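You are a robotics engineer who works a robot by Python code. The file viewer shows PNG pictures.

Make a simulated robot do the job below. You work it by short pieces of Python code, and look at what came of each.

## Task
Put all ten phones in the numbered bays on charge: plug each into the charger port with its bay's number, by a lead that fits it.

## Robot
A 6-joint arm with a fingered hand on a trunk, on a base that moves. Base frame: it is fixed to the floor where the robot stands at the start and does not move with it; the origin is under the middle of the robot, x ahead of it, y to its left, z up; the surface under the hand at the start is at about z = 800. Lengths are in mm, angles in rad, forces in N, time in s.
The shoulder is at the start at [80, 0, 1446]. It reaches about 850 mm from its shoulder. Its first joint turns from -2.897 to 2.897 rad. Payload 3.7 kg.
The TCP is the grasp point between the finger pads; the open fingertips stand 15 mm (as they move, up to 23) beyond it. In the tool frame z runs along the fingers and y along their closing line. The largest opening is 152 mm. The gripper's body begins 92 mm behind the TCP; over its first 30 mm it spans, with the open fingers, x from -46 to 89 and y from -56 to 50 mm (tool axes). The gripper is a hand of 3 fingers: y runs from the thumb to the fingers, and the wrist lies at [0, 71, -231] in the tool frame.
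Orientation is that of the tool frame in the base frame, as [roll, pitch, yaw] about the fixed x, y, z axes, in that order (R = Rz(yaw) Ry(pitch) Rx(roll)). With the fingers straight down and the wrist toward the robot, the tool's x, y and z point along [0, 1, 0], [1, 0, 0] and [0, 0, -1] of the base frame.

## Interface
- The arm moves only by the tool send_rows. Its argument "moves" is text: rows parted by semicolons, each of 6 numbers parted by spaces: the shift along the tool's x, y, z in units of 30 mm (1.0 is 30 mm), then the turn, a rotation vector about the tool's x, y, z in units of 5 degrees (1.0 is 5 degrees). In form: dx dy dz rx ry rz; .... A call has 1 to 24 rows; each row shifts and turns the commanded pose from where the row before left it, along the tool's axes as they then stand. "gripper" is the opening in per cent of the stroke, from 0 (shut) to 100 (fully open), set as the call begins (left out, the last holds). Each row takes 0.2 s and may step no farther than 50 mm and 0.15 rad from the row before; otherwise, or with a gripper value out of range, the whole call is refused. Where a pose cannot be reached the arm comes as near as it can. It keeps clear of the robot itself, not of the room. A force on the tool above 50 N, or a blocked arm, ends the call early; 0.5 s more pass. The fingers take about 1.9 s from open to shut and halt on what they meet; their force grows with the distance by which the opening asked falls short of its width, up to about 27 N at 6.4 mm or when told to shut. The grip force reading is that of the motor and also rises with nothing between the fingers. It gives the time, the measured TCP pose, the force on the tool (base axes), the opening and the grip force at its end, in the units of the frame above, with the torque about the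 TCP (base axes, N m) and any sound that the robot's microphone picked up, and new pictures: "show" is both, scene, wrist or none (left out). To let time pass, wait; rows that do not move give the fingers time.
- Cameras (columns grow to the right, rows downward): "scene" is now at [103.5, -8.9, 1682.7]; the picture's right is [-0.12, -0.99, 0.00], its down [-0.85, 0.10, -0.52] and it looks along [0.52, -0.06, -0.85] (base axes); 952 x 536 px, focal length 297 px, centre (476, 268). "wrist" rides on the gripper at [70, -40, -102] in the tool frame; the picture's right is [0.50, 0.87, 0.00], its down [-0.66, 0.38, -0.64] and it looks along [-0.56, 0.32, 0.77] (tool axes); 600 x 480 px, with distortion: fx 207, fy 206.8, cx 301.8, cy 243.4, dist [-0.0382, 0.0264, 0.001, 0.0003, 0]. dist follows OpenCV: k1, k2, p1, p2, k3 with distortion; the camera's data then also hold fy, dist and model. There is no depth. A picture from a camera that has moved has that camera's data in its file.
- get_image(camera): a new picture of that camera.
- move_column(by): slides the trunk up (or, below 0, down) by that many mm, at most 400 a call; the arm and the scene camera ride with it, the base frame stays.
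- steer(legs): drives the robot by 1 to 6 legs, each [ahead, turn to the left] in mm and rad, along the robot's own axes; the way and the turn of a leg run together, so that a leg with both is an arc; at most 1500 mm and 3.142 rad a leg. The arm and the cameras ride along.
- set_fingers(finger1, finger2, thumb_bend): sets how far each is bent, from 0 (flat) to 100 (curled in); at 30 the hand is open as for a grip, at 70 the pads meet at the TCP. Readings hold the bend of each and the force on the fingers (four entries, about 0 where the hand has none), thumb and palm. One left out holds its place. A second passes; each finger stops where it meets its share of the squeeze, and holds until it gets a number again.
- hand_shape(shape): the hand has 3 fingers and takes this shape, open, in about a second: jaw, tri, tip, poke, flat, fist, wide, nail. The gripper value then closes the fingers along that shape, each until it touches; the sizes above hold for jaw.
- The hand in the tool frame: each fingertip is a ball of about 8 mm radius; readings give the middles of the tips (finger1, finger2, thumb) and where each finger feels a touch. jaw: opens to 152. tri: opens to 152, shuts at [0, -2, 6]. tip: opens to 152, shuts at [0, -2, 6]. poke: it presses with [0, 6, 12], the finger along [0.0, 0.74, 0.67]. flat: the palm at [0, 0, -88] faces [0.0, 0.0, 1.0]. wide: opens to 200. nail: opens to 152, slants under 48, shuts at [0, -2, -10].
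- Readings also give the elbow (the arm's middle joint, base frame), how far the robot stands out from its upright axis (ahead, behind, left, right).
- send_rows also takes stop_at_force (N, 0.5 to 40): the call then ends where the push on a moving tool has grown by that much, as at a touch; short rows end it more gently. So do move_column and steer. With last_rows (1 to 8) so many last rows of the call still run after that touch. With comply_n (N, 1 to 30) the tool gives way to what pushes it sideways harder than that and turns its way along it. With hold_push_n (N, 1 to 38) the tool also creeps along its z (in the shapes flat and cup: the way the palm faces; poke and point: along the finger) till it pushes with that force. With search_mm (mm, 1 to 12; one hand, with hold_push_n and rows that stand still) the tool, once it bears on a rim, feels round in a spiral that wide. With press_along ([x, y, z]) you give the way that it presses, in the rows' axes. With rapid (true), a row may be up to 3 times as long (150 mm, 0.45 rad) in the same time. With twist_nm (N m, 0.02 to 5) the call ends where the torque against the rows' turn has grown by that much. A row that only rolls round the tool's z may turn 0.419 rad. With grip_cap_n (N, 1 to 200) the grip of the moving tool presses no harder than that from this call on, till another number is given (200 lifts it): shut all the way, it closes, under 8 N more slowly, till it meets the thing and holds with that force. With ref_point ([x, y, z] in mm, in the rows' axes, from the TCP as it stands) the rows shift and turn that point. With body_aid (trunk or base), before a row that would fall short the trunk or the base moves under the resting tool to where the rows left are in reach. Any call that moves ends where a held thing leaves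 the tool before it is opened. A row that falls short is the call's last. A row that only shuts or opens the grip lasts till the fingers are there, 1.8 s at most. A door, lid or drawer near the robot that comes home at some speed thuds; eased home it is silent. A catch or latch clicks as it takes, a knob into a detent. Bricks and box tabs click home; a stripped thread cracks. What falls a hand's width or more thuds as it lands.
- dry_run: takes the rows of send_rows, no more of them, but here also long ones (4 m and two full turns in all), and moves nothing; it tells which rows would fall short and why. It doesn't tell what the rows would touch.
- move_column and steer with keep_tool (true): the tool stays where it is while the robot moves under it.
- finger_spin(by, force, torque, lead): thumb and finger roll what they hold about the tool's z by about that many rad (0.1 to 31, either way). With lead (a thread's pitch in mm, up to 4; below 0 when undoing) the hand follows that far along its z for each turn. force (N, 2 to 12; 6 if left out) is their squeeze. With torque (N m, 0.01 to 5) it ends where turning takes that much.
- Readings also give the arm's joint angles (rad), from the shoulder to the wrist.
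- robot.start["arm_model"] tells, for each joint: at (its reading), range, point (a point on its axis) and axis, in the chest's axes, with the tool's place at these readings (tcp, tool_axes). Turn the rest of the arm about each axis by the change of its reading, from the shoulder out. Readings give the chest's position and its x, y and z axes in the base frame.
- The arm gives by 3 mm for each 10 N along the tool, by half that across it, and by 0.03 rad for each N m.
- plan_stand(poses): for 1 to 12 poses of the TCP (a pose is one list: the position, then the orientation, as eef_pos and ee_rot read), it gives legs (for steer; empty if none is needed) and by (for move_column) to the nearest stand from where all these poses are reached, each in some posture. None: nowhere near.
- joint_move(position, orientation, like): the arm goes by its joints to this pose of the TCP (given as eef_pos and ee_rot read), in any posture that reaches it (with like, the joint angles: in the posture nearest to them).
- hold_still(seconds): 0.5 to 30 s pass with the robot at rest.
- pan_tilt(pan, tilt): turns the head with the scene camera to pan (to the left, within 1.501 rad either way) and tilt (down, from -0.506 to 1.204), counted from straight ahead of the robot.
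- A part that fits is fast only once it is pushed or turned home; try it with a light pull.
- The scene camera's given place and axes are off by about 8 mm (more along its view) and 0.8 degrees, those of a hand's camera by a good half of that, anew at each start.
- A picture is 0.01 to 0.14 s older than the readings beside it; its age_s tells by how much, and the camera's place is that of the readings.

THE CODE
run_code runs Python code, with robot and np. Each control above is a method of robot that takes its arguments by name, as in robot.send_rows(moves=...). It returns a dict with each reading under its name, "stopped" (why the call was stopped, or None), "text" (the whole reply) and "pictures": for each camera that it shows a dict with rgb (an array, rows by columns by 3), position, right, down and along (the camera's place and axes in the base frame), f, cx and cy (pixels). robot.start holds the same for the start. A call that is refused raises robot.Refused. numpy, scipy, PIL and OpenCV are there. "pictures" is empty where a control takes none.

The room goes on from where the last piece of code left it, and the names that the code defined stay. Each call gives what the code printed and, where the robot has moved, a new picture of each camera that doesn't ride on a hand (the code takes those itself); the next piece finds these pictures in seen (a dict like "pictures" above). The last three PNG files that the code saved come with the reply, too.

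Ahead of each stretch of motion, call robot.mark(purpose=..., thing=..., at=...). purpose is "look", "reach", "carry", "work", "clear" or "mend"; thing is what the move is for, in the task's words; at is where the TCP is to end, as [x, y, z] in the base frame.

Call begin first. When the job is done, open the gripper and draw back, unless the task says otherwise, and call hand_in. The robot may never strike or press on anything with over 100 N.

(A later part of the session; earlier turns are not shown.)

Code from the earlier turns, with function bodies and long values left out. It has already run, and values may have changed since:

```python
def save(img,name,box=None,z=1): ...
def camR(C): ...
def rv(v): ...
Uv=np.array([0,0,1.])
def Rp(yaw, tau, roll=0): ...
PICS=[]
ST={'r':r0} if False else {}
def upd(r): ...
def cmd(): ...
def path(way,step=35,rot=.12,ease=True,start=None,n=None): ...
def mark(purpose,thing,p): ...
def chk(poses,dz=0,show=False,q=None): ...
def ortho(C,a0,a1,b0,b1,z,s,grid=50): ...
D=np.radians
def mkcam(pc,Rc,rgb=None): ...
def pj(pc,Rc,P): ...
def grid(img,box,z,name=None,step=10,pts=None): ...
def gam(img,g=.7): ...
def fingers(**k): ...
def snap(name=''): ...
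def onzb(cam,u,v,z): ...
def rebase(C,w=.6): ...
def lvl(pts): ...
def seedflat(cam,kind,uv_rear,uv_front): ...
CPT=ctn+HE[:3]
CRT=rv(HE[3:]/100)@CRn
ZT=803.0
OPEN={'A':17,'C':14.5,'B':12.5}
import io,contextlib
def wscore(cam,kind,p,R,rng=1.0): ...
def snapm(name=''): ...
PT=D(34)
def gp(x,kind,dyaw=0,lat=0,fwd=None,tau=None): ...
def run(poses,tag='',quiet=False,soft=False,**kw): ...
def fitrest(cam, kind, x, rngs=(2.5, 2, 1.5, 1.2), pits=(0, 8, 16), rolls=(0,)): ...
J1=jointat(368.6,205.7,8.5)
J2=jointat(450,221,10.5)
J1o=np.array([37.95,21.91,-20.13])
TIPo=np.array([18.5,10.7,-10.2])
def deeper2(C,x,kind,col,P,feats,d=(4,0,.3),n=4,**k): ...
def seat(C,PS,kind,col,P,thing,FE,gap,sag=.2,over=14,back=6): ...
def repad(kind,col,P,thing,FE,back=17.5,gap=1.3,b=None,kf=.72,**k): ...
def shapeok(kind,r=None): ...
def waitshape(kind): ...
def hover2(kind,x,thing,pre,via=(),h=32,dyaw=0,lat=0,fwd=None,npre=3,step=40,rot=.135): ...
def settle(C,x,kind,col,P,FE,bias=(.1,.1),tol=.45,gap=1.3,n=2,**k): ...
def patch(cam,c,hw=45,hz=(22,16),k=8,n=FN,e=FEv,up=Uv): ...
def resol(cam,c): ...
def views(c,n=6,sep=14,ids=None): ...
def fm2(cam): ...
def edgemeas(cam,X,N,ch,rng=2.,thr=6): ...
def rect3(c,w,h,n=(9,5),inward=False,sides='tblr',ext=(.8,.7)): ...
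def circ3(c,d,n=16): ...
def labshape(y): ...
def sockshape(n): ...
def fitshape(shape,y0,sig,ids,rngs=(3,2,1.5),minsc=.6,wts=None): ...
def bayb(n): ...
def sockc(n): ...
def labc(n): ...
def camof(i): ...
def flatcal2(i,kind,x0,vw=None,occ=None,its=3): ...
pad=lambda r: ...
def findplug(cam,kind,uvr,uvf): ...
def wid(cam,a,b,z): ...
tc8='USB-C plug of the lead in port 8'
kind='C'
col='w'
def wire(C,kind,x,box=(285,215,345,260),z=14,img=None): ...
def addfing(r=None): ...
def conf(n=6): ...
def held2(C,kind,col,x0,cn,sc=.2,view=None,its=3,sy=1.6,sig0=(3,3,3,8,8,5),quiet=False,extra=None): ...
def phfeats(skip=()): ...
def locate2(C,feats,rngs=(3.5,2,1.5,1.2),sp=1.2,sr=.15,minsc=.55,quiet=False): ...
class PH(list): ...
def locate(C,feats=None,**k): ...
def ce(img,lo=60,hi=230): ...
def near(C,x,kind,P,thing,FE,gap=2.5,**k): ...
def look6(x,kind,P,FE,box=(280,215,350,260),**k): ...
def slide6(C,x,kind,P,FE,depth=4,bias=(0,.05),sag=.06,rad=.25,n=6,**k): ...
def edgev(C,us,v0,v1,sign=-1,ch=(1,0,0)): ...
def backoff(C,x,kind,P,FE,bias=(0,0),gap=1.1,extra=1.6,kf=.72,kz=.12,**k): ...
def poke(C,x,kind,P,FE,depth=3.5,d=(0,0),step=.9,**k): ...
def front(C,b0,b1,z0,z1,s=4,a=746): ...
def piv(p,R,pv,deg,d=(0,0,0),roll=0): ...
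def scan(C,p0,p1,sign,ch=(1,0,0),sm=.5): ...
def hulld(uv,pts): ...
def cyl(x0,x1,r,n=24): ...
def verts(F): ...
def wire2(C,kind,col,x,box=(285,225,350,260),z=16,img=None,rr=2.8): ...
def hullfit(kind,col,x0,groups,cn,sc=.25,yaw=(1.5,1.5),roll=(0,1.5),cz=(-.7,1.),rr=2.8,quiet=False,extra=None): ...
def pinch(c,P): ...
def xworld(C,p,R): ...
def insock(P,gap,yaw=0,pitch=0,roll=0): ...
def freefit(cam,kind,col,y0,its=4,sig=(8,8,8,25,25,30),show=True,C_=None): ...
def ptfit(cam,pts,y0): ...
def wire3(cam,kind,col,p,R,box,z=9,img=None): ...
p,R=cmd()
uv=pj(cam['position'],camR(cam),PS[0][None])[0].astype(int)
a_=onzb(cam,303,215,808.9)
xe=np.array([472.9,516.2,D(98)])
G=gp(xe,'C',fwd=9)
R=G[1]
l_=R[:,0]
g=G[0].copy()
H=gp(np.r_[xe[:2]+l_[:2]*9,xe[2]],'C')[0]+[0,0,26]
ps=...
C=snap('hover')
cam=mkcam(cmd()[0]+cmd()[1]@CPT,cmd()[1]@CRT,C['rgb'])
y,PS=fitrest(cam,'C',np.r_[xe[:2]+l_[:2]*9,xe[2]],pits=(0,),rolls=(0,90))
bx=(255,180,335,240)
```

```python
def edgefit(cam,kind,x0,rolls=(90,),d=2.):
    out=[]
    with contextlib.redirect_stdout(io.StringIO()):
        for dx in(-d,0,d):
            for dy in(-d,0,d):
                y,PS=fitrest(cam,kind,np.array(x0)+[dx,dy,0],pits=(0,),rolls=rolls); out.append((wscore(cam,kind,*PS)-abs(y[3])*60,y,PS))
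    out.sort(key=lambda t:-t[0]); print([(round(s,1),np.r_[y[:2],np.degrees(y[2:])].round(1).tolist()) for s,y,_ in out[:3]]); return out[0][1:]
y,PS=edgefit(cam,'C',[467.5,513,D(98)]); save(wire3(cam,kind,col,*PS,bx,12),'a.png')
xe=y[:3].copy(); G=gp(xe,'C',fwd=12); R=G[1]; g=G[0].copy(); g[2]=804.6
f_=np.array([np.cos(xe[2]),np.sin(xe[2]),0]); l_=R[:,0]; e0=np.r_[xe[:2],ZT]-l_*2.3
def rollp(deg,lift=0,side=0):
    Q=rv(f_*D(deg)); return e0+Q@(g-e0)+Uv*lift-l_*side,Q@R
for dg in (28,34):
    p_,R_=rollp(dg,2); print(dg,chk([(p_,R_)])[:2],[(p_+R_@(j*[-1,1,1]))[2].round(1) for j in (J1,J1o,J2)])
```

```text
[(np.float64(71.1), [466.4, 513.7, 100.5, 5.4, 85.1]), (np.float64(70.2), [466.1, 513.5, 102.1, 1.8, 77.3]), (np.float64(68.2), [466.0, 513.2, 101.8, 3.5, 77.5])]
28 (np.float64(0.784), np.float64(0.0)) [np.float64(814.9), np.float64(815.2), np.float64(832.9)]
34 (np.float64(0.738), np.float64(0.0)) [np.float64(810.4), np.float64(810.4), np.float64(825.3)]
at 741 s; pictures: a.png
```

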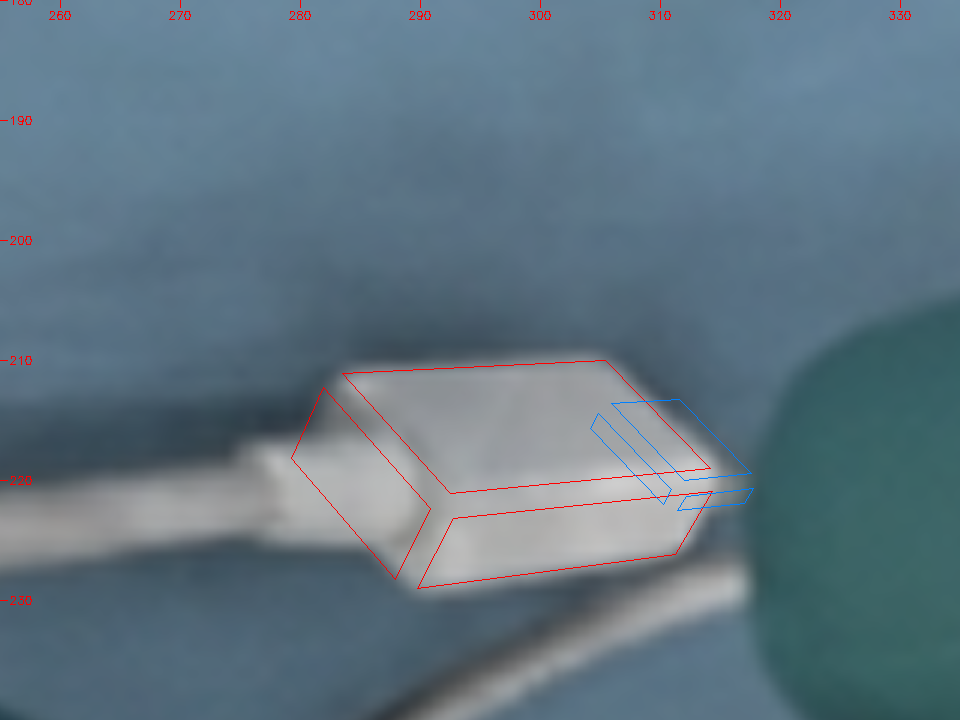

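```python
mark('mend',tc8,g); r=run(path([(g+[0,0,9],R),(g,R)],step=8),'down')
r=fingers(finger1=100,finger2=100); print(lvl(r.get('touch') or []))
if min(r['finger forces'][:2])>3:
    ps=path([rollp(8,4),rollp(22,7),rollp(37,9.5)],rot=.14); r=run(ps,'lean'); print(lvl(r.get('touch') or []))
    xn=np.r_[xe[:2]-l_[:2]*10,xe[2]]; H=gp(xn,'C')[0]+[0,0,30]
    ps=[rollp(37,9.6),rollp(37,10,1.5),rollp(36,14,6)]; ps+=path([rollp(22,26,8),(H,R)],start=ps[-1],rot=.14,step=12,ease=False)+[(H,R)]
    mark('clear',tc8,H); r=run(ps,'let go',gripper=OPEN['C'],grip_cap_n=200); fingers(thumb_bend=100)
C=snap('hover'); rebase(C,.8); cam=mkcam(cmd()[0]+cmd()[1]@CPT,cmd()[1]@CRT,C['rgb'])
save(grid(gam(C['rgb'],.8),(230,160,350,260),9),'a.png')
```

```text
down t 742.8 stop None p [467.82 502.92 804.9 ] err [-0.81  0.99  0.3 ] rerr [-0.05  0.34  0.05] F [-0.07  0.56 -0.6 ] ff [0.1, 0.0, 0.0, 0.1, 0.1, 0.1] zc 1471.9
fingers None [74.0, 74.0, 100.0] [(12.3, -12.2), (13.6, -13.9), (-29.2, -40.1)] [15.5, 15.4, 0.1, 0.1, 0.1, 0.0]
[array([2.8, 2.7, 8. ]), array([ 4.8, -3.6,  8.8])]
lean t 745.4 stop None p [470.62 503.27 815.4 ] err [0.59 1.09 0.24] rerr [ 0.24 -0.   -0.36] F [ 0.69 -0.41 -0.4 ] ff [15.2, 15.3, 0.0, 0.0, 0.0, 0.1] zc 1471.9
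[array([2.3, 2.4, 9.4]), array([ 4.2, -5.6,  8.9])]
let go t 747.5 stop None p [479.74 497.74 827.6 ] err [ 0.28 -0.6   2.  ] rerr [0.   0.35 0.16] F [-0.52  0.15  0.6 ] ff [0.1, 0.0, 0.0, 0.1, 0.0, 0.0] zc 1472.7
fingers None [70.0, 70.0, 96.0] [(20.0, -10.6), (19.6, -9.2), (-26.0, -36.8)] [0.0, 0.0, 0.0, 0.1, 0.0, 0.0]
at 749 s; pictures: scene, a.png
```

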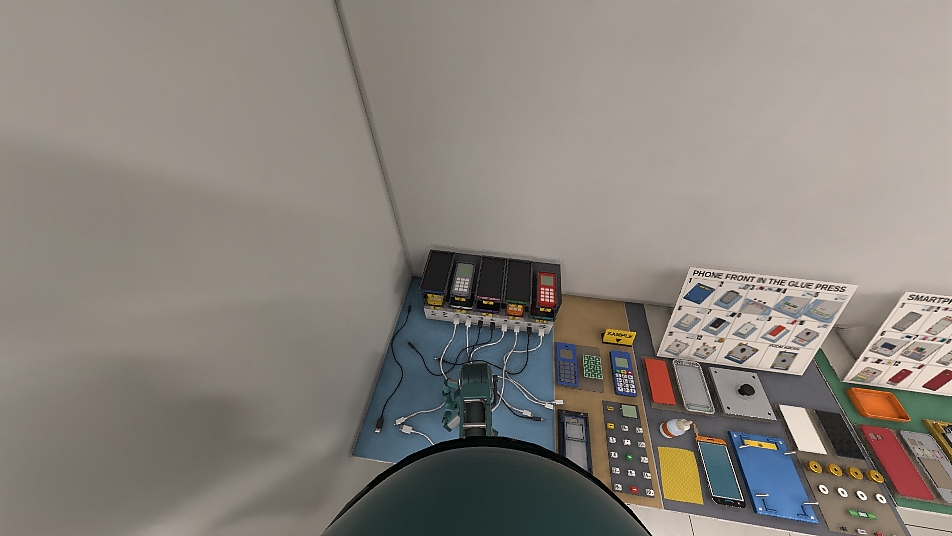

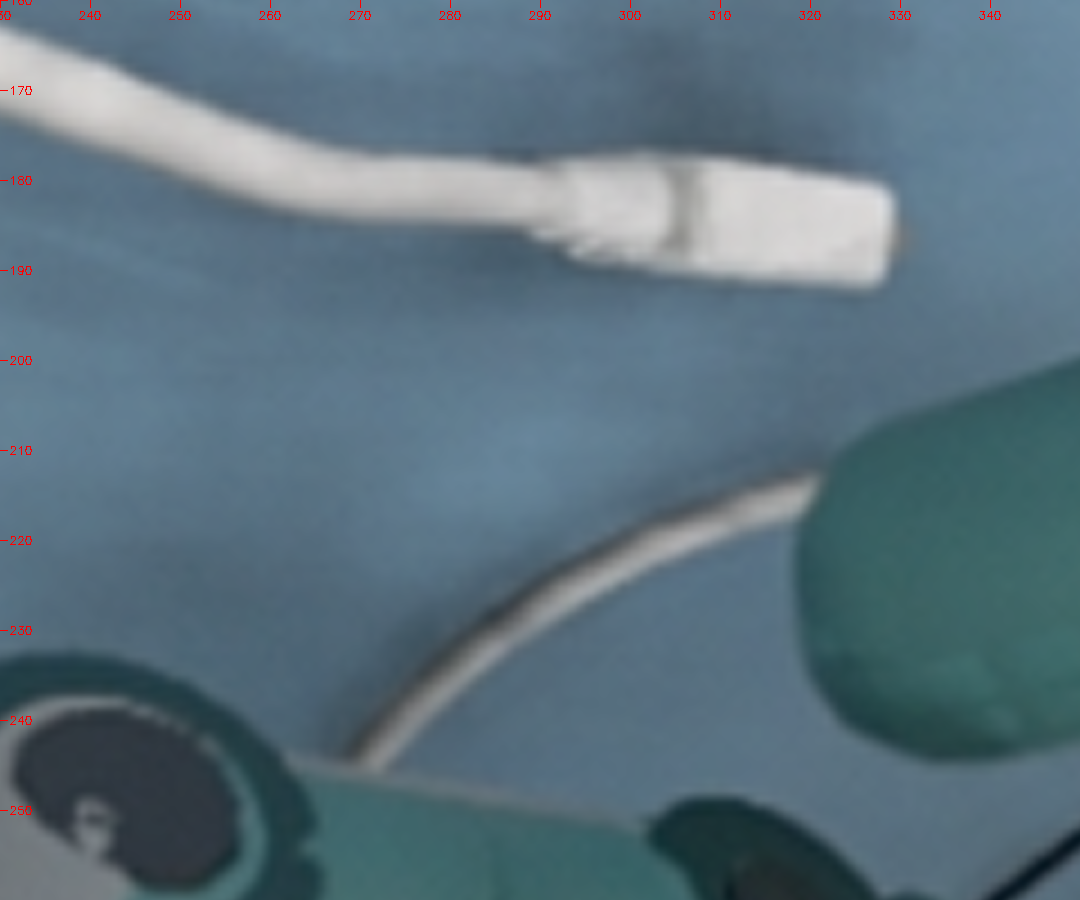

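```python
C=snap('hover'); cam=mkcam(cmd()[0]+cmd()[1]@CPT,cmd()[1]@CRT,C['rgb'])
a_=onzb(cam,301,183,808); b_=onzb(cam,324,186,808); print(a_,b_,cam['position'])
x0=np.r_[b_[:2],np.arctan2(*(b_-a_)[1::-1])]
y,PS=edgefit(cam,'C',x0,rolls=(0,45,60,135))
bx=(275,165,345,205); save(np.vstack([wire3(cam,kind,col,*PS,bx,14),grid(ce(C['rgb'],150,240),bx,14)]),'a.png'); save(gam(C['rgb'],.8),'b.png',z=2)
```

```text
[460.2  494.01 808.  ] [455.18 513.24 808.  ] [432.33 401.76 890.21]
[(np.float64(67.8), [455.5, 509.5, 102.7, 3.2, 55.0]), (np.float64(67.7), [455.5, 509.5, 102.7, 3.2, 55.1]), (np.float64(67.5), [455.5, 509.5, 102.7, 3.3, 55.0])]
at 749 s; pictures: a.png, b.png
```

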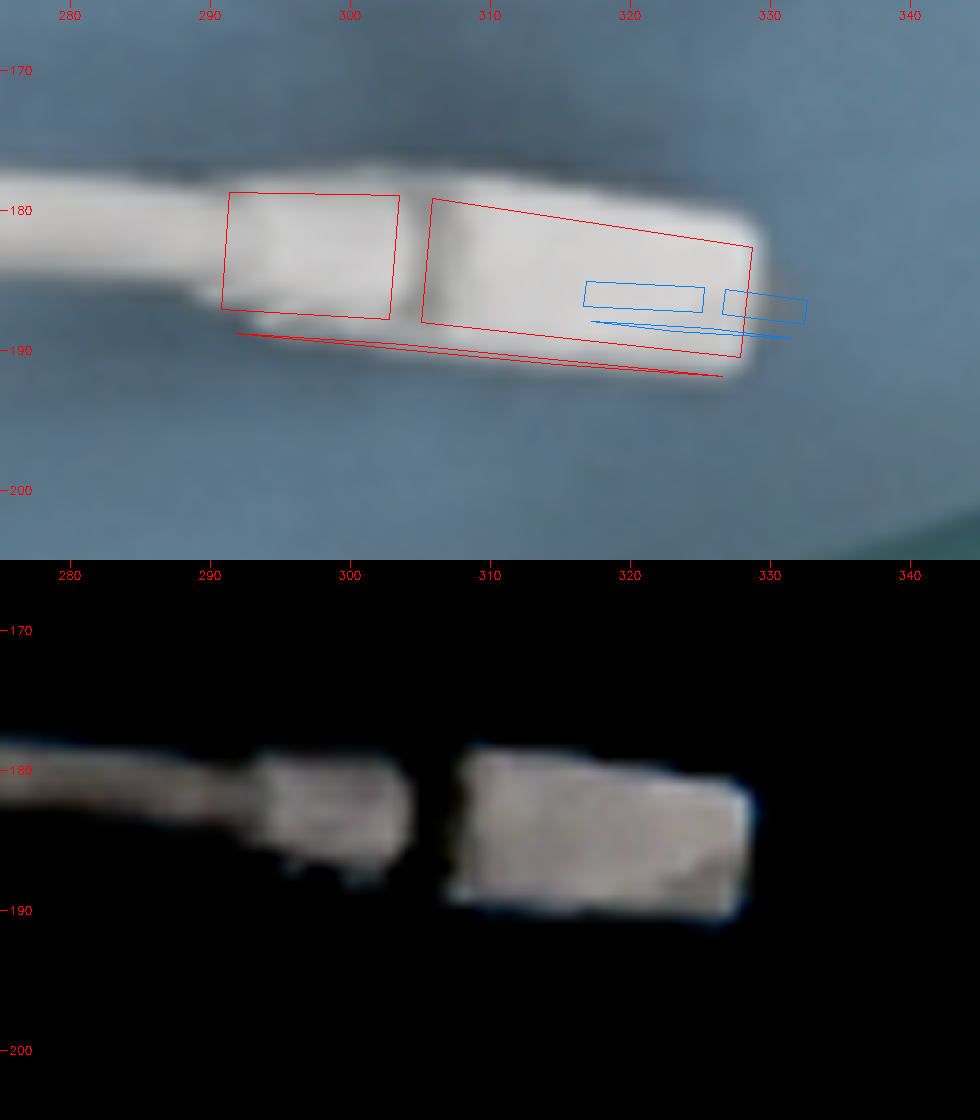

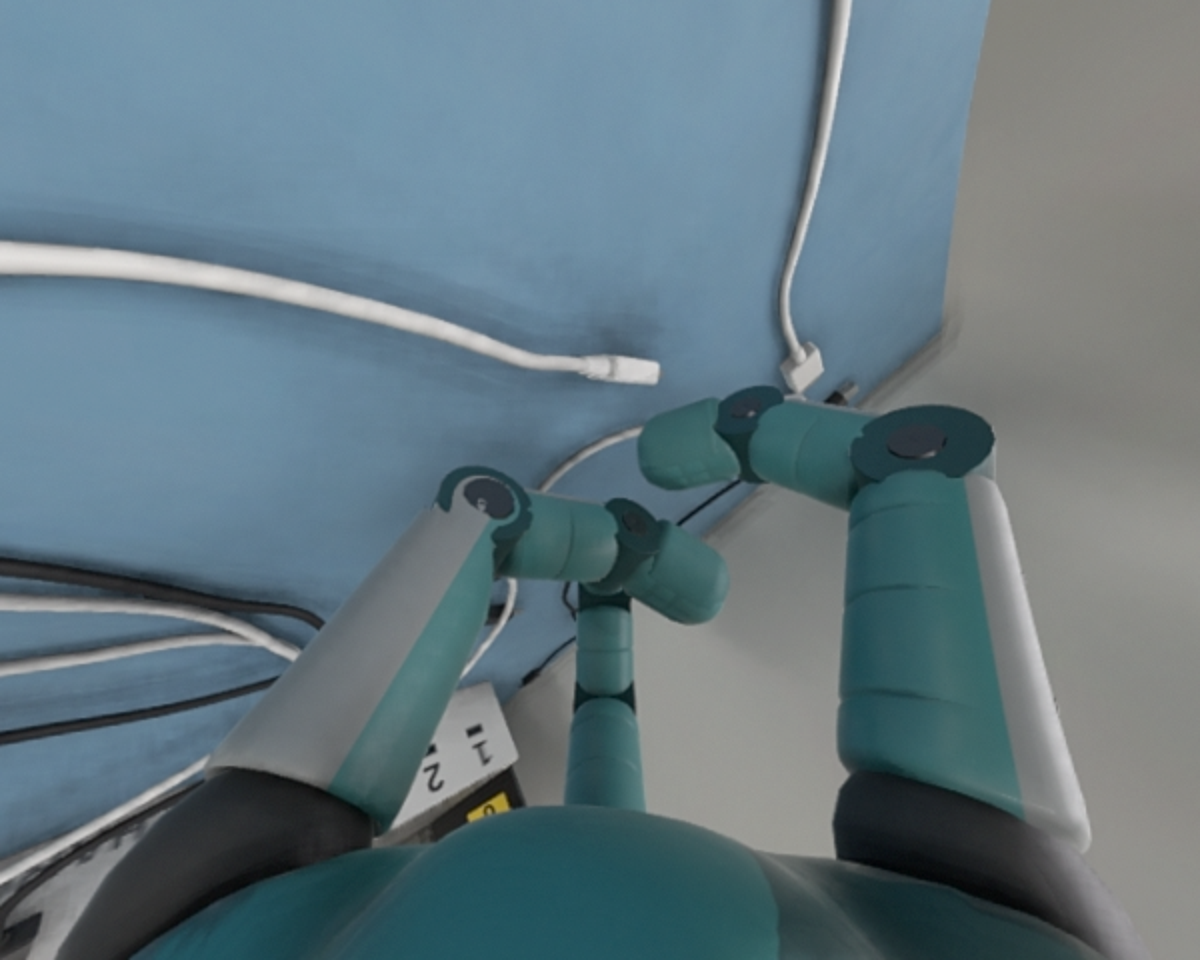

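```python
xe=y[:3].copy(); G=gp(xe,'C',fwd=6); R=G[1]; l_=R[:,0]; xt=ST['r']['fingertips'][0][0]; print(xt)
g=G[0]+l_*(1.4-17.2); g[2]=803.7
mark('mend',tc8,g); run(path([(g+[0,0,14],R),(g+[0,0,8.5],R)],step=10),'over',quiet=True)
r=run([(g+l_*s+[0,0,d],R) for d,s in((6.5,0),(4.5,.5),(2.5,1.5),(1,2.3),(0,2.6),(-1,2.8),(-2,2.8),(-3,2.8))],'press flat',stop_at_force=1.8)
C=snapm('flat'); save(grid(gam(C['rgb'],.8),(270,180,360,260),9),'b.png'); upd(robot.hold_still(seconds=.8))
xn=np.r_[xe[:2]+l_[:2]*3.7,xe[2]]; H=gp(xn,'C')[0]+[0,0,24]; p,_=cmd()
mark('reach',tc8,gp(xn,'C')[0]); r=run(path([(p+[0,0,9],R),(H,R)],step=9),'hover')
C=snap('hover'); rebase(C,.8); cam=mkcam(cmd()[0]+cmd()[1]@CPT,cmd()[1]@CRT,C['rgb'])
y,PS=edgefit(cam,'C',xn,rolls=(0,50)); bx=(260,185,335,240); save(wire3(cam,kind,col,*PS,bx,12),'a.png')
```

```text
17.2
{'stopped in row 6': "the force on the tool changed by as much as was asked; the commanded pose now lies on the row's line, as far along as the tool got"}
press flat t 751.6 stop stopped in row 6: the force on the tool changed by as much as was asked; the commanded pose now lies on the row's line, as far along as the tool got p [469.3  506.31 803.6 ] err [0. 0. 0.] rerr [0. 0. 0.] F [ 0.78 -1.11  1.2 ] ff [0.8, 0.1, 0.1, 0.0, 0.0, 0.0] zc 1471.1
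hover t 754.0 stop None p [454.93 492.78 818.8 ] err [-0.83  1.15 -0.8 ] rerr [ 0.   -0.23 -0.19] F [-0.53 -0.35 -0.4 ] ff [0.0, 0.0, 0.0, 0.0, 0.0, 0.0] zc 1471.1
[(np.float64(12.6), [451.6, 508.1, 102.7, 0.0, -33.7]), (np.float64(11.2), [448.2, 505.3, 102.4, -0.0, 52.3]), (np.float64(10.8), [448.1, 508.3, 108.1, 0.0, -3.1])]
at 755 s; pictures: scene, b.png, a.png
```

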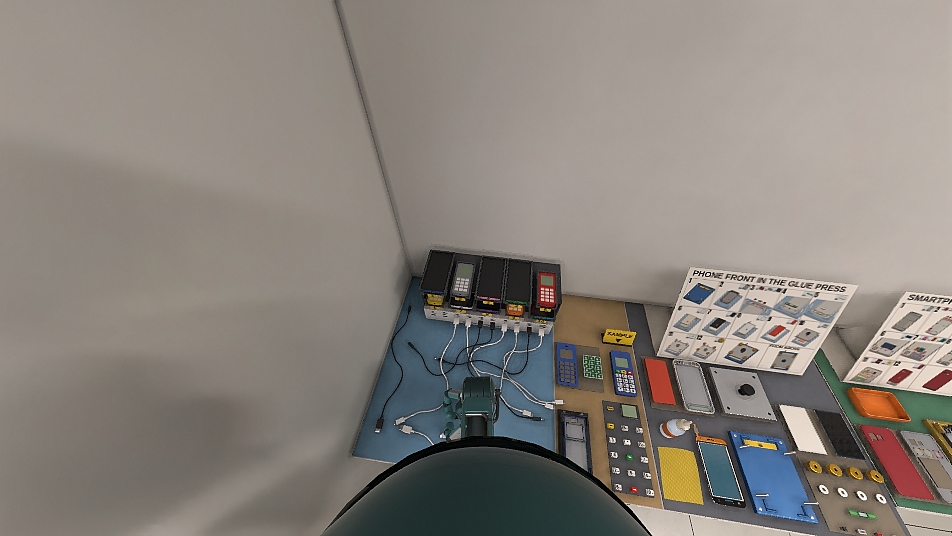

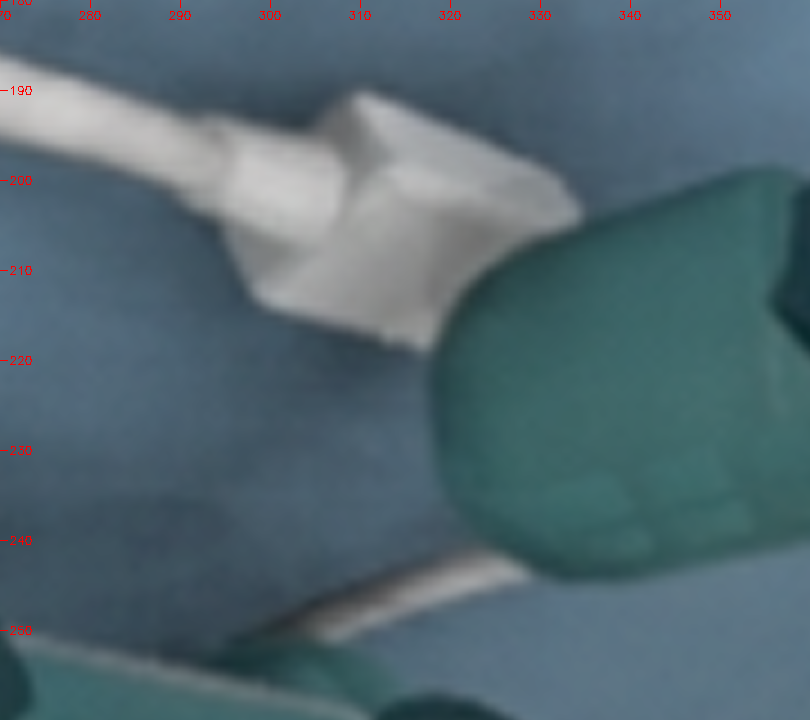

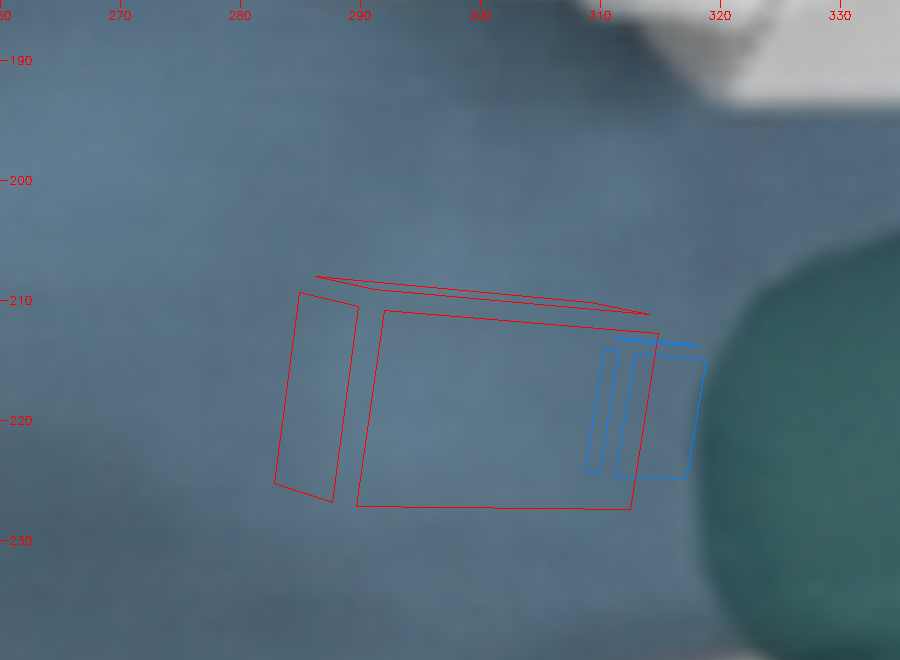

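```python
C=snap('hover'); cam=mkcam(cmd()[0]+cmd()[1]@CPT,cmd()[1]@CRT,C['rgb'])
save(grid(gam(C['rgb'],.8),(285,150,375,215),11),'a.png'); save(gam(C['rgb'],.8),'b.png',z=2); save(ortho(seen['scene'],330,780,170,740,806,2),'c.png')
```

```text
at 757 s; pictures: a.png, b.png, c.png
```

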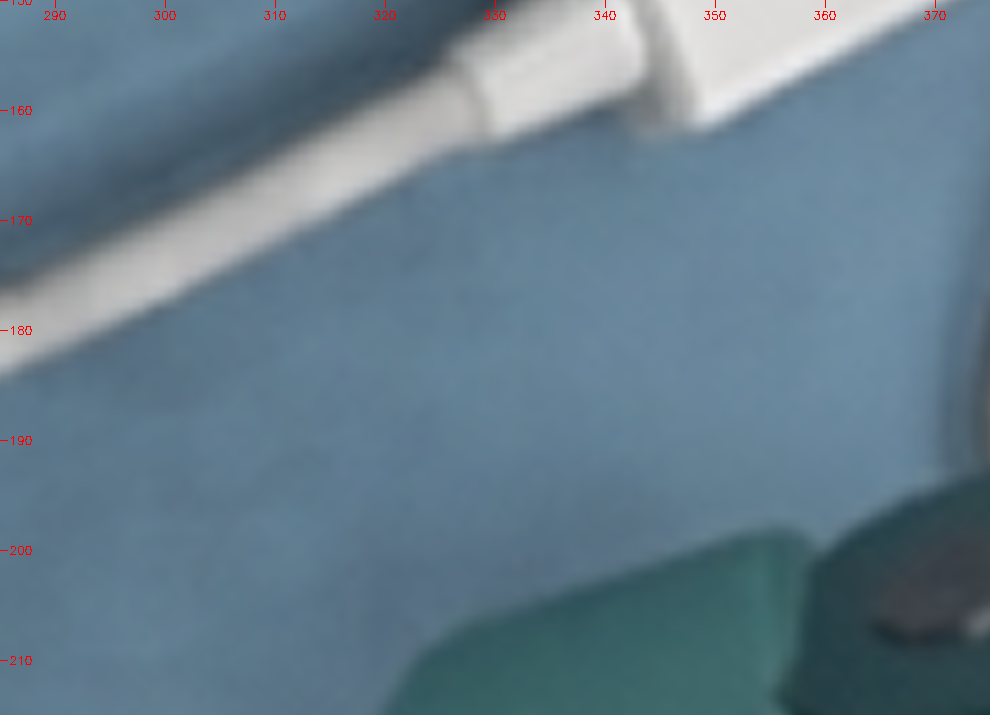

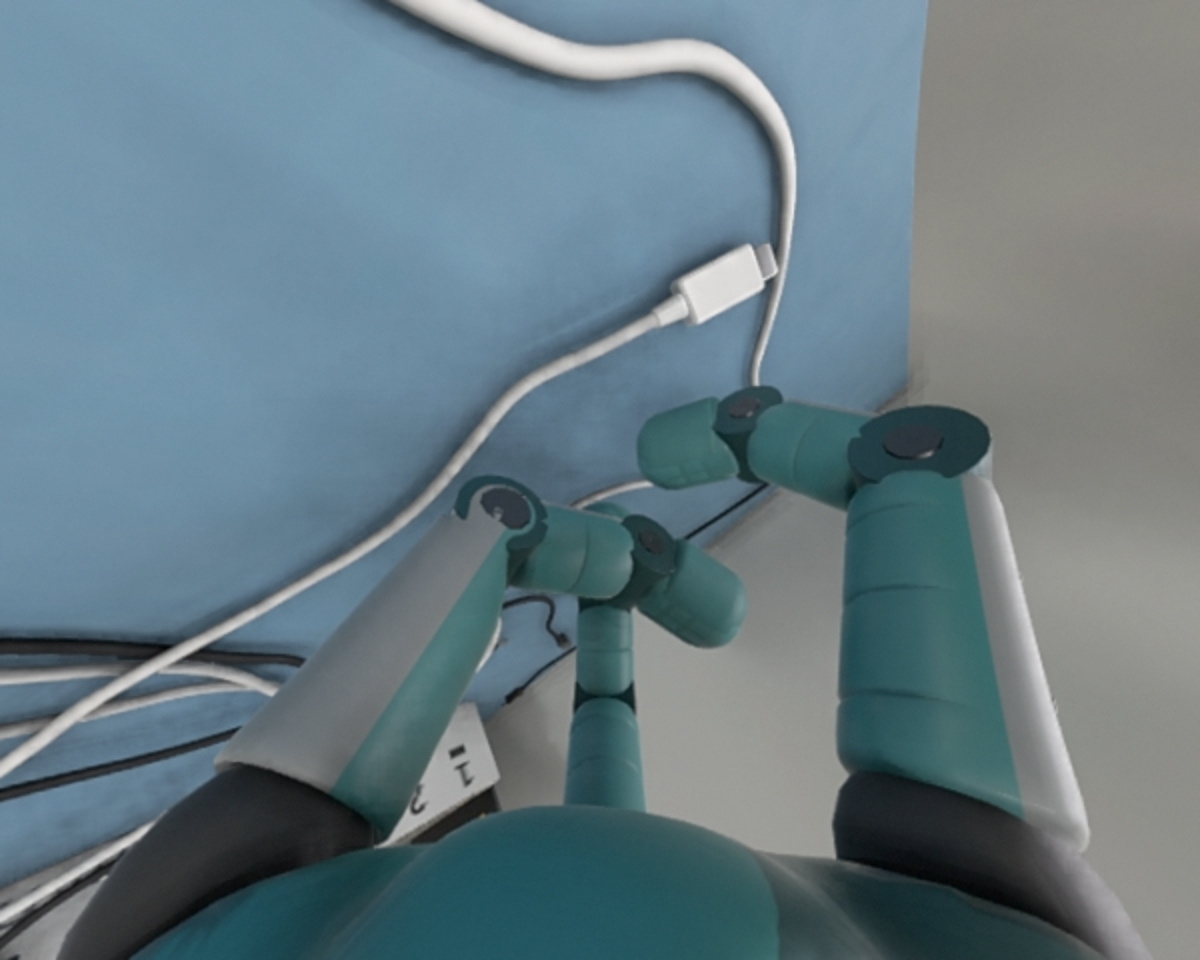

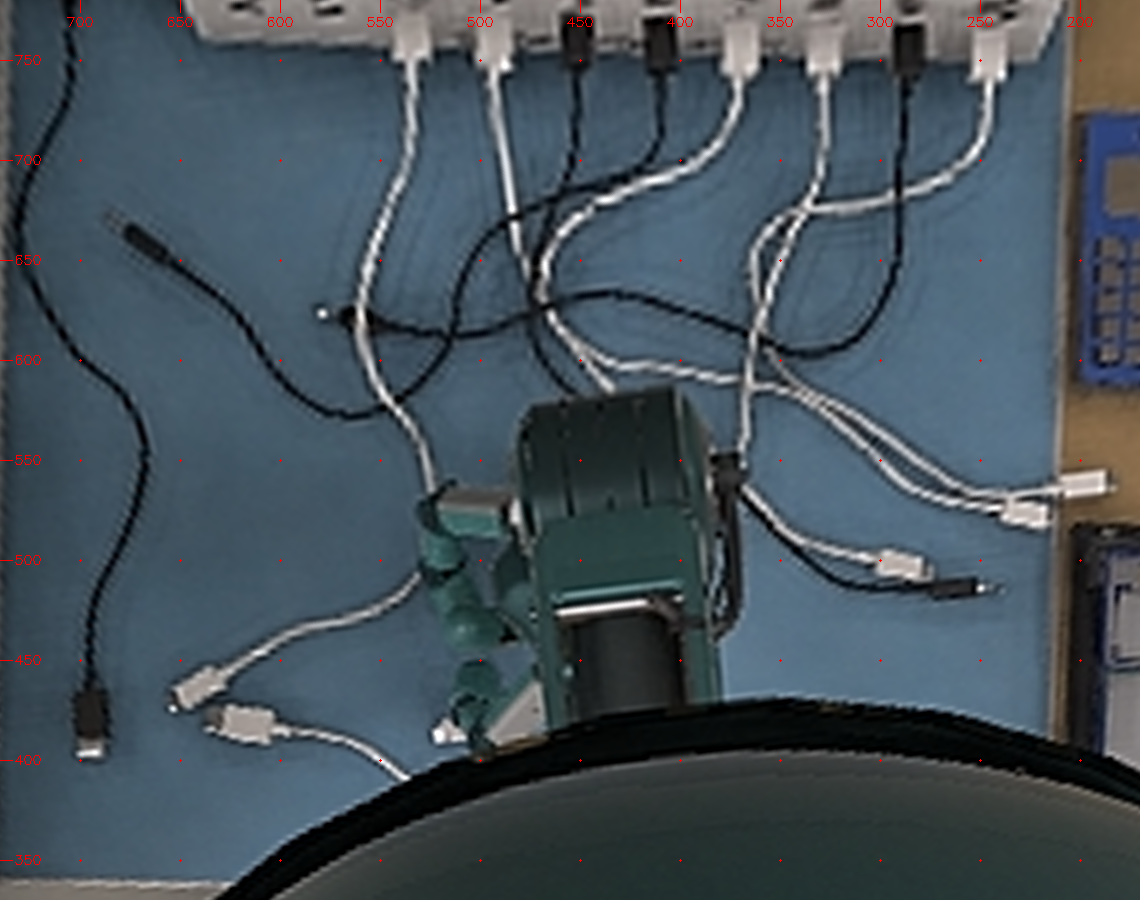

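```python
C=snap('hover'); cam=mkcam(cmd()[0]+cmd()[1]@CPT,cmd()[1]@CRT,C['rgb'])
print(abs(C['rgb'].astype(int)-PICS[-2]['rgb'])[110:170,320:400].mean())
x0=seedflat(cam,'C',(344,150),(378,134)); y,PS=edgefit(cam,'C',x0,rolls=(0,-30,30))
bx=(320,110,400,175); save(np.hstack([wire3(cam,kind,col,*PS,bx,9),grid(gam(C['rgb'],1.2),bx,9)]),'a.png')
for uv in [(390,140),(394,110),(396,80),(385,50),(350,25),(300,32),(250,22),(380,170),(378,190)]: print(uv,onzb(cam,*uv,804.8).round(0))
```

```text
6.102569444444445
[(np.float64(84.7), [390.7, 495.3, 146.8, -0.6, -41.2]), (np.float64(71.9), [390.8, 495.0, 147.6, -0.9, -44.7]), (np.float64(71.9), [390.8, 495.0, 147.6, -0.9, -44.6])]
(390, 140) [384. 517. 805.]
(394, 110) [376. 500. 805.]
(396, 80) [371. 485. 805.]
(385, 50) [372. 469. 805.]
(350, 25) [380. 450. 805.]
(300, 32) [393. 437. 805.]
(250, 22) [402. 424. 805.]
(380, 170) [399. 535. 805.]
(378, 190) [409. 557. 805.]
at 757 s; pictures: a.png
```

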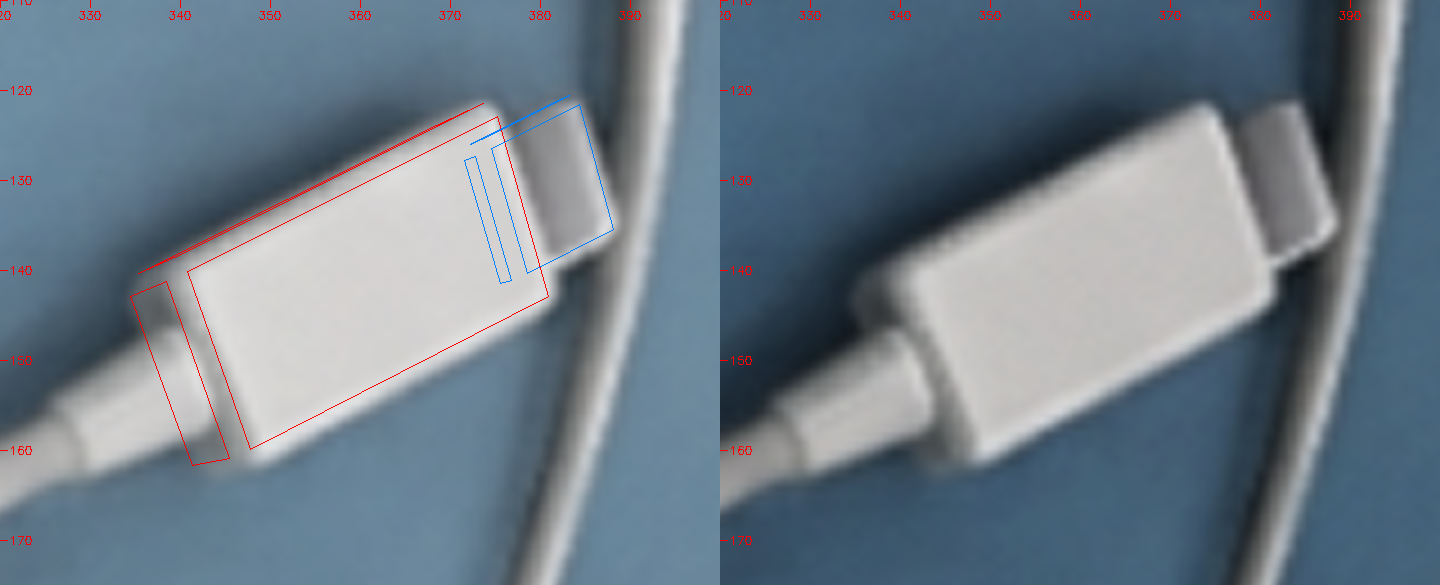

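```python
xe=y[:3].copy(); G=gp(xe,'C',fwd=6); R=G[1]; l_=R[:,0]
g=G[0]+l_*(-2.6+17.2); g[2]=803.7; p,R0=cmd()
ps=path([((p+g)/2+[0,0,14],Rp(D(125),PT)),(g+[0,0,15],R),(g+[0,0,9],R)],step=18,rot=.13); print(len(ps),chk(ps+[(g,R)])[:2])
mark('mend',tc8,g); run(ps,'over')
C=snap('over'); rebase(C,.6); cam=mkcam(cmd()[0]+cmd()[1]@CPT,cmd()[1]@CRT,C['rgb'])
y,PS=edgefit(cam,'C',xe,rolls=(0,-41)); bx=(255,205,335,270); save(wire3(cam,kind,col,*PS,bx,12),'a.png')
```

```text
8 (np.float64(0.393), np.float64(0.0))
over t 759.0 stop None p [387.09 478.1  814.  ] err [-0.61 -1.71  1.3 ] rerr [0.05 0.39 0.1 ] F [-0.26 -0.18  0.9 ] ff [0.1, 0.0, 0.0, 0.1, 0.1, 0.0] zc 1471.1
[(np.float64(68.8), [388.1, 493.0, 149.1, 0.5, -42.4]), (np.float64(68.3), [388.2, 493.0, 148.9, 0.3, -42.3]), (np.float64(62.6), [387.8, 497.6, 147.7, 0.7, -5.2])]
at 759 s; pictures: scene, a.png
```

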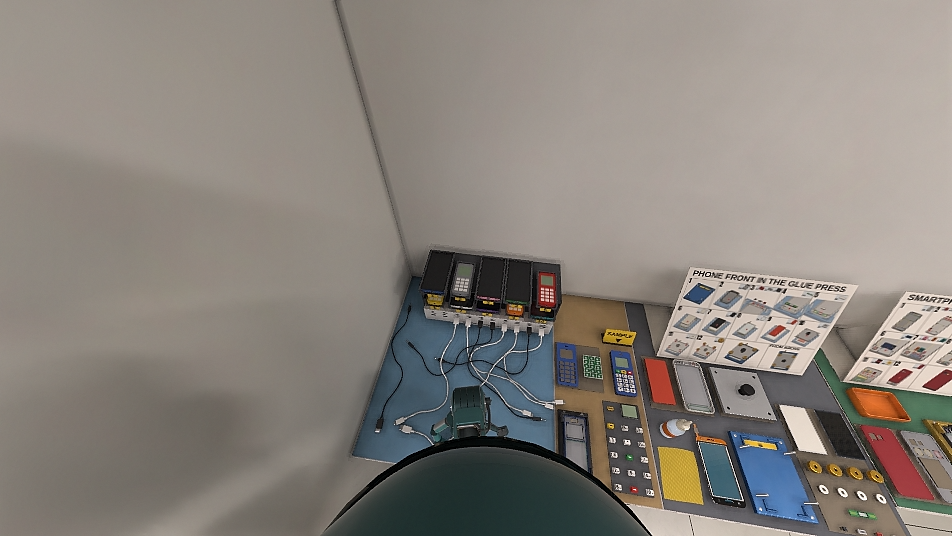

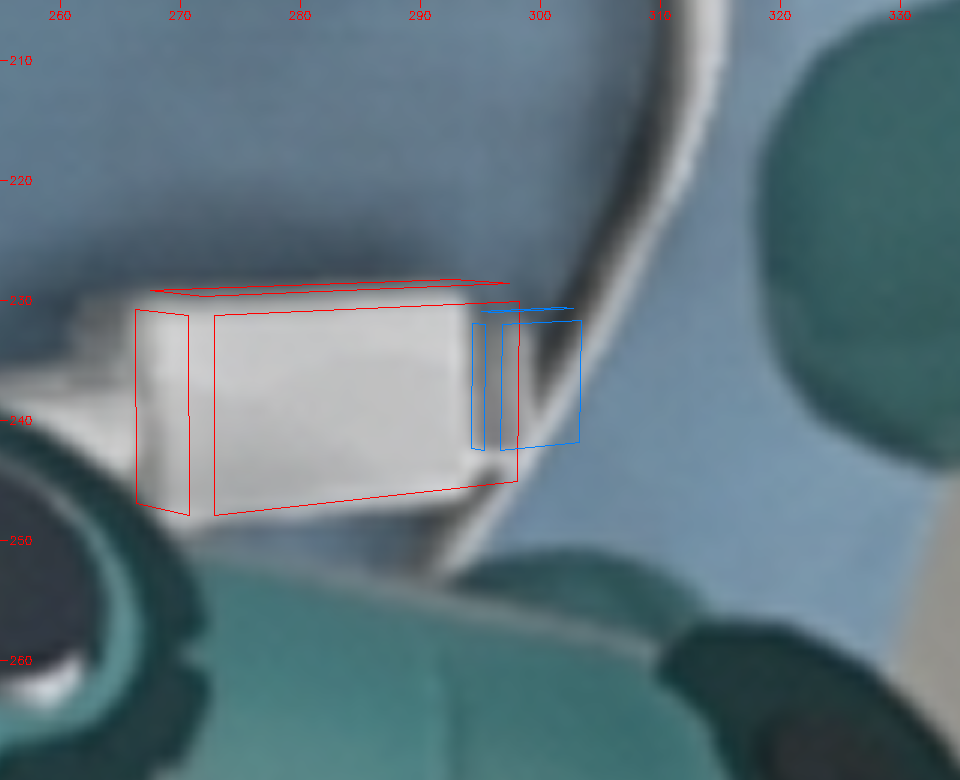

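```python
xe=np.array([391.2,491.2,D(149)]); G=gp(xe,'C',fwd=6); R=G[1]; l_=R[:,0]; print(ST['r']['fingertips'])
g=G[0]+l_*(-2.2+17.2); g[2]=803.7
run([(g+[0,0,8.5],R)],'over',quiet=True)
r=run([(g-l_*s+[0,0,d],R) for d,s in((6.5,0),(4.5,.3),(2.5,.8),(1,1.3),(0,1.5),(-1,1.6),(-2,1.6),(-3,1.6))],'press flat',stop_at_force=1.8)
C=snapm('flat'); save(grid(gam(C['rgb'],.8),(250,205,340,275),9),'b.png')
xn=np.r_[xe[:2]-l_[:2]*3.5,xe[2]]; H=gp(xn,'C')[0]+[0,0,18]; p,_=cmd()
mark('reach',tc8,gp(xn,'C')[0]); r=run(path([(p+[0,0,7],R),(H,R)],step=9),'hover')
C=snap('hover'); rebase(C,.6); cam=mkcam(cmd()[0]+cmd()[1]@CPT,cmd()[1]@CRT,C['rgb'])
y,PS=edgefit(cam,'C',xn,rolls=(0,-42)); bx=(260,185,335,250); save(wire3(cam,kind,col,*PS,bx,12),'a.png')
```

```text
[[17.2, 10.2, -10.6], [-17.2, 9.4, -9.2], [0.2, 29.2, -41.4]]
{'stopped in row 8': "the force on the tool changed by as much as was asked; the commanded pose now lies on the row's line, as far along as the tool got"}
press flat t 761.7 stop stopped in row 8: the force on the tool changed by as much as was asked; the commanded pose now lies on the row's line, as far along as the tool got p [388.44 477.56 804.1 ] err [0. 0. 0.] rerr [0. 0. 0.] F [ 0.12 -0.34  0.3 ] ff [0.1, 0.3, 0.0, 0.0, 0.0, 0.0] zc 1471.1
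hover t 763.4 stop None p [409.44 484.46 814.1 ] err [ 1.44 -0.73  0.5 ] rerr [ 0.05 -0.02  0.04] F [ 0.13 -0.48  0.4 ] ff [0.1, 0.0, 0.0, 0.1, 0.1, 0.1] zc 1471.1
[(np.float64(57.8), [392.0, 491.8, 148.1, 0.8, -41.8]), (np.float64(57.8), [393.1, 491.1, 149.0, -0.0, -42.3]), (np.float64(57.8), [392.1, 491.8, 148.0, 0.8, -41.9])]
at 764 s; pictures: scene, b.png, a.png
```

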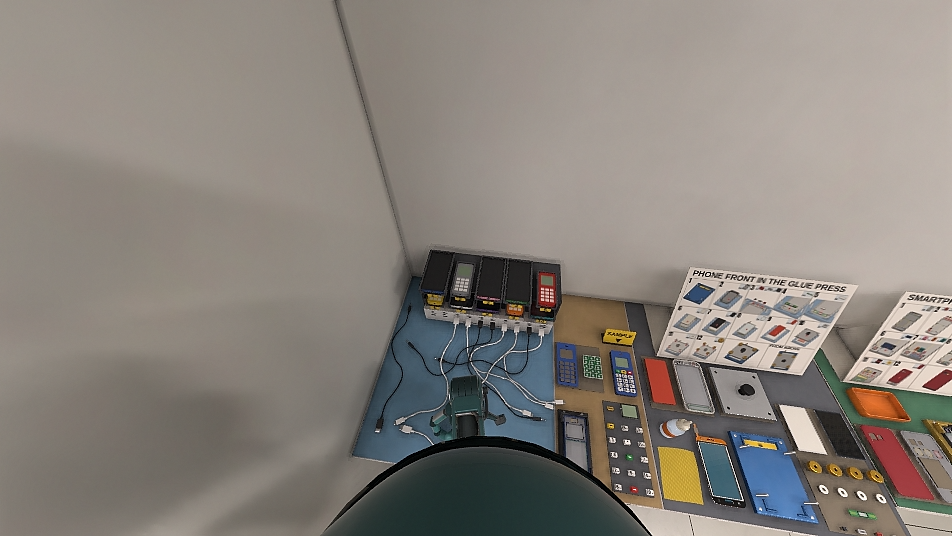

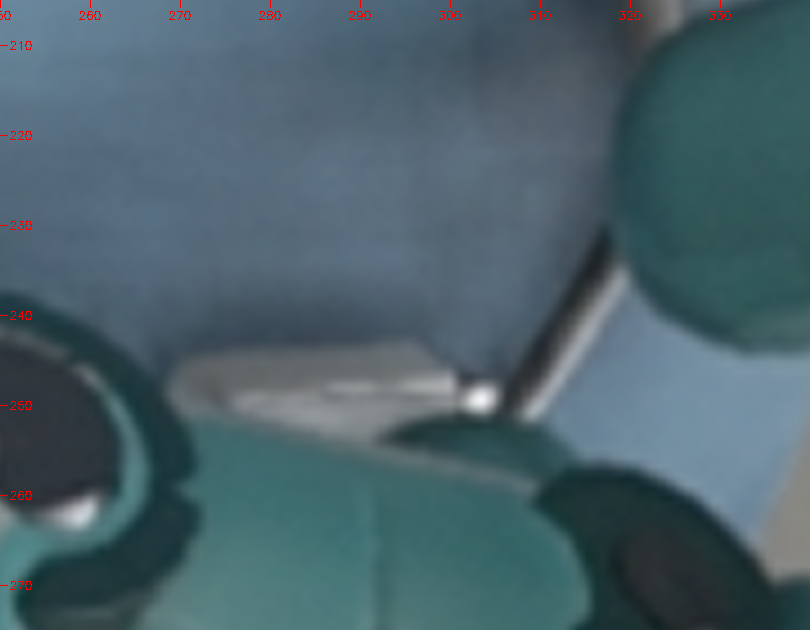

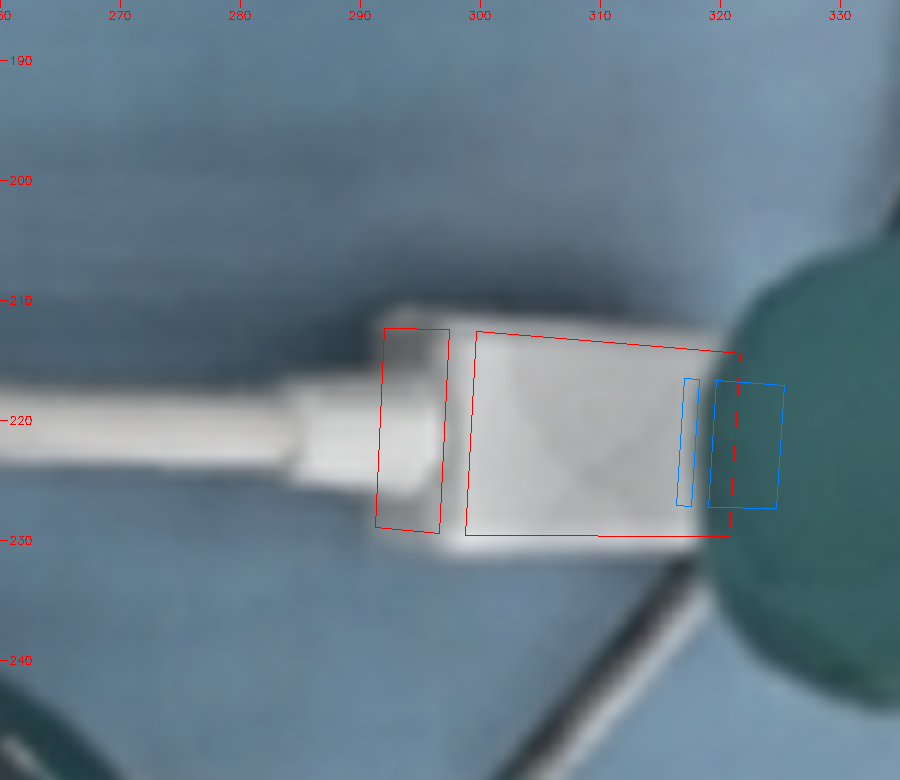

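```python
xe=np.array([392.3,491.6,D(148.5)]); G=gp(xe,'C',fwd=13); R=G[1]; g=G[0].copy(); g[2]=803.2
mark('mend',tc8,g); r=run(path([(g+[0,0,7],R),(g,R)],step=6),'down')
r=fingers(finger1=100,finger2=100); print(lvl(r.get('touch') or []))
C=snap('closed'); save(grid(gam(C['rgb'],.8),(260,195,360,270),9),'a.png')
```

```text
down t 765.3 stop None p [403.04 484.35 802.5 ] err [-0.34 -0.46 -0.7 ] rerr [ 0.13 -0.    0.08] F [0.06 0.08 0.1 ] ff [0.0, 0.0, 0.0, 0.0, 0.1, 0.0] zc 1471.1
fingers None [74.0, 75.0, 100.0] [(13.4, -12.5), (11.5, -13.0), (-29.0, -41.9)] [13.6, 13.6, 0.0, 0.1, 0.0, 0.0]
[array([3.4, 4.1, 9.6]), array([ 3.7, -3.7,  8.6])]
at 767 s; pictures: scene, a.png
```

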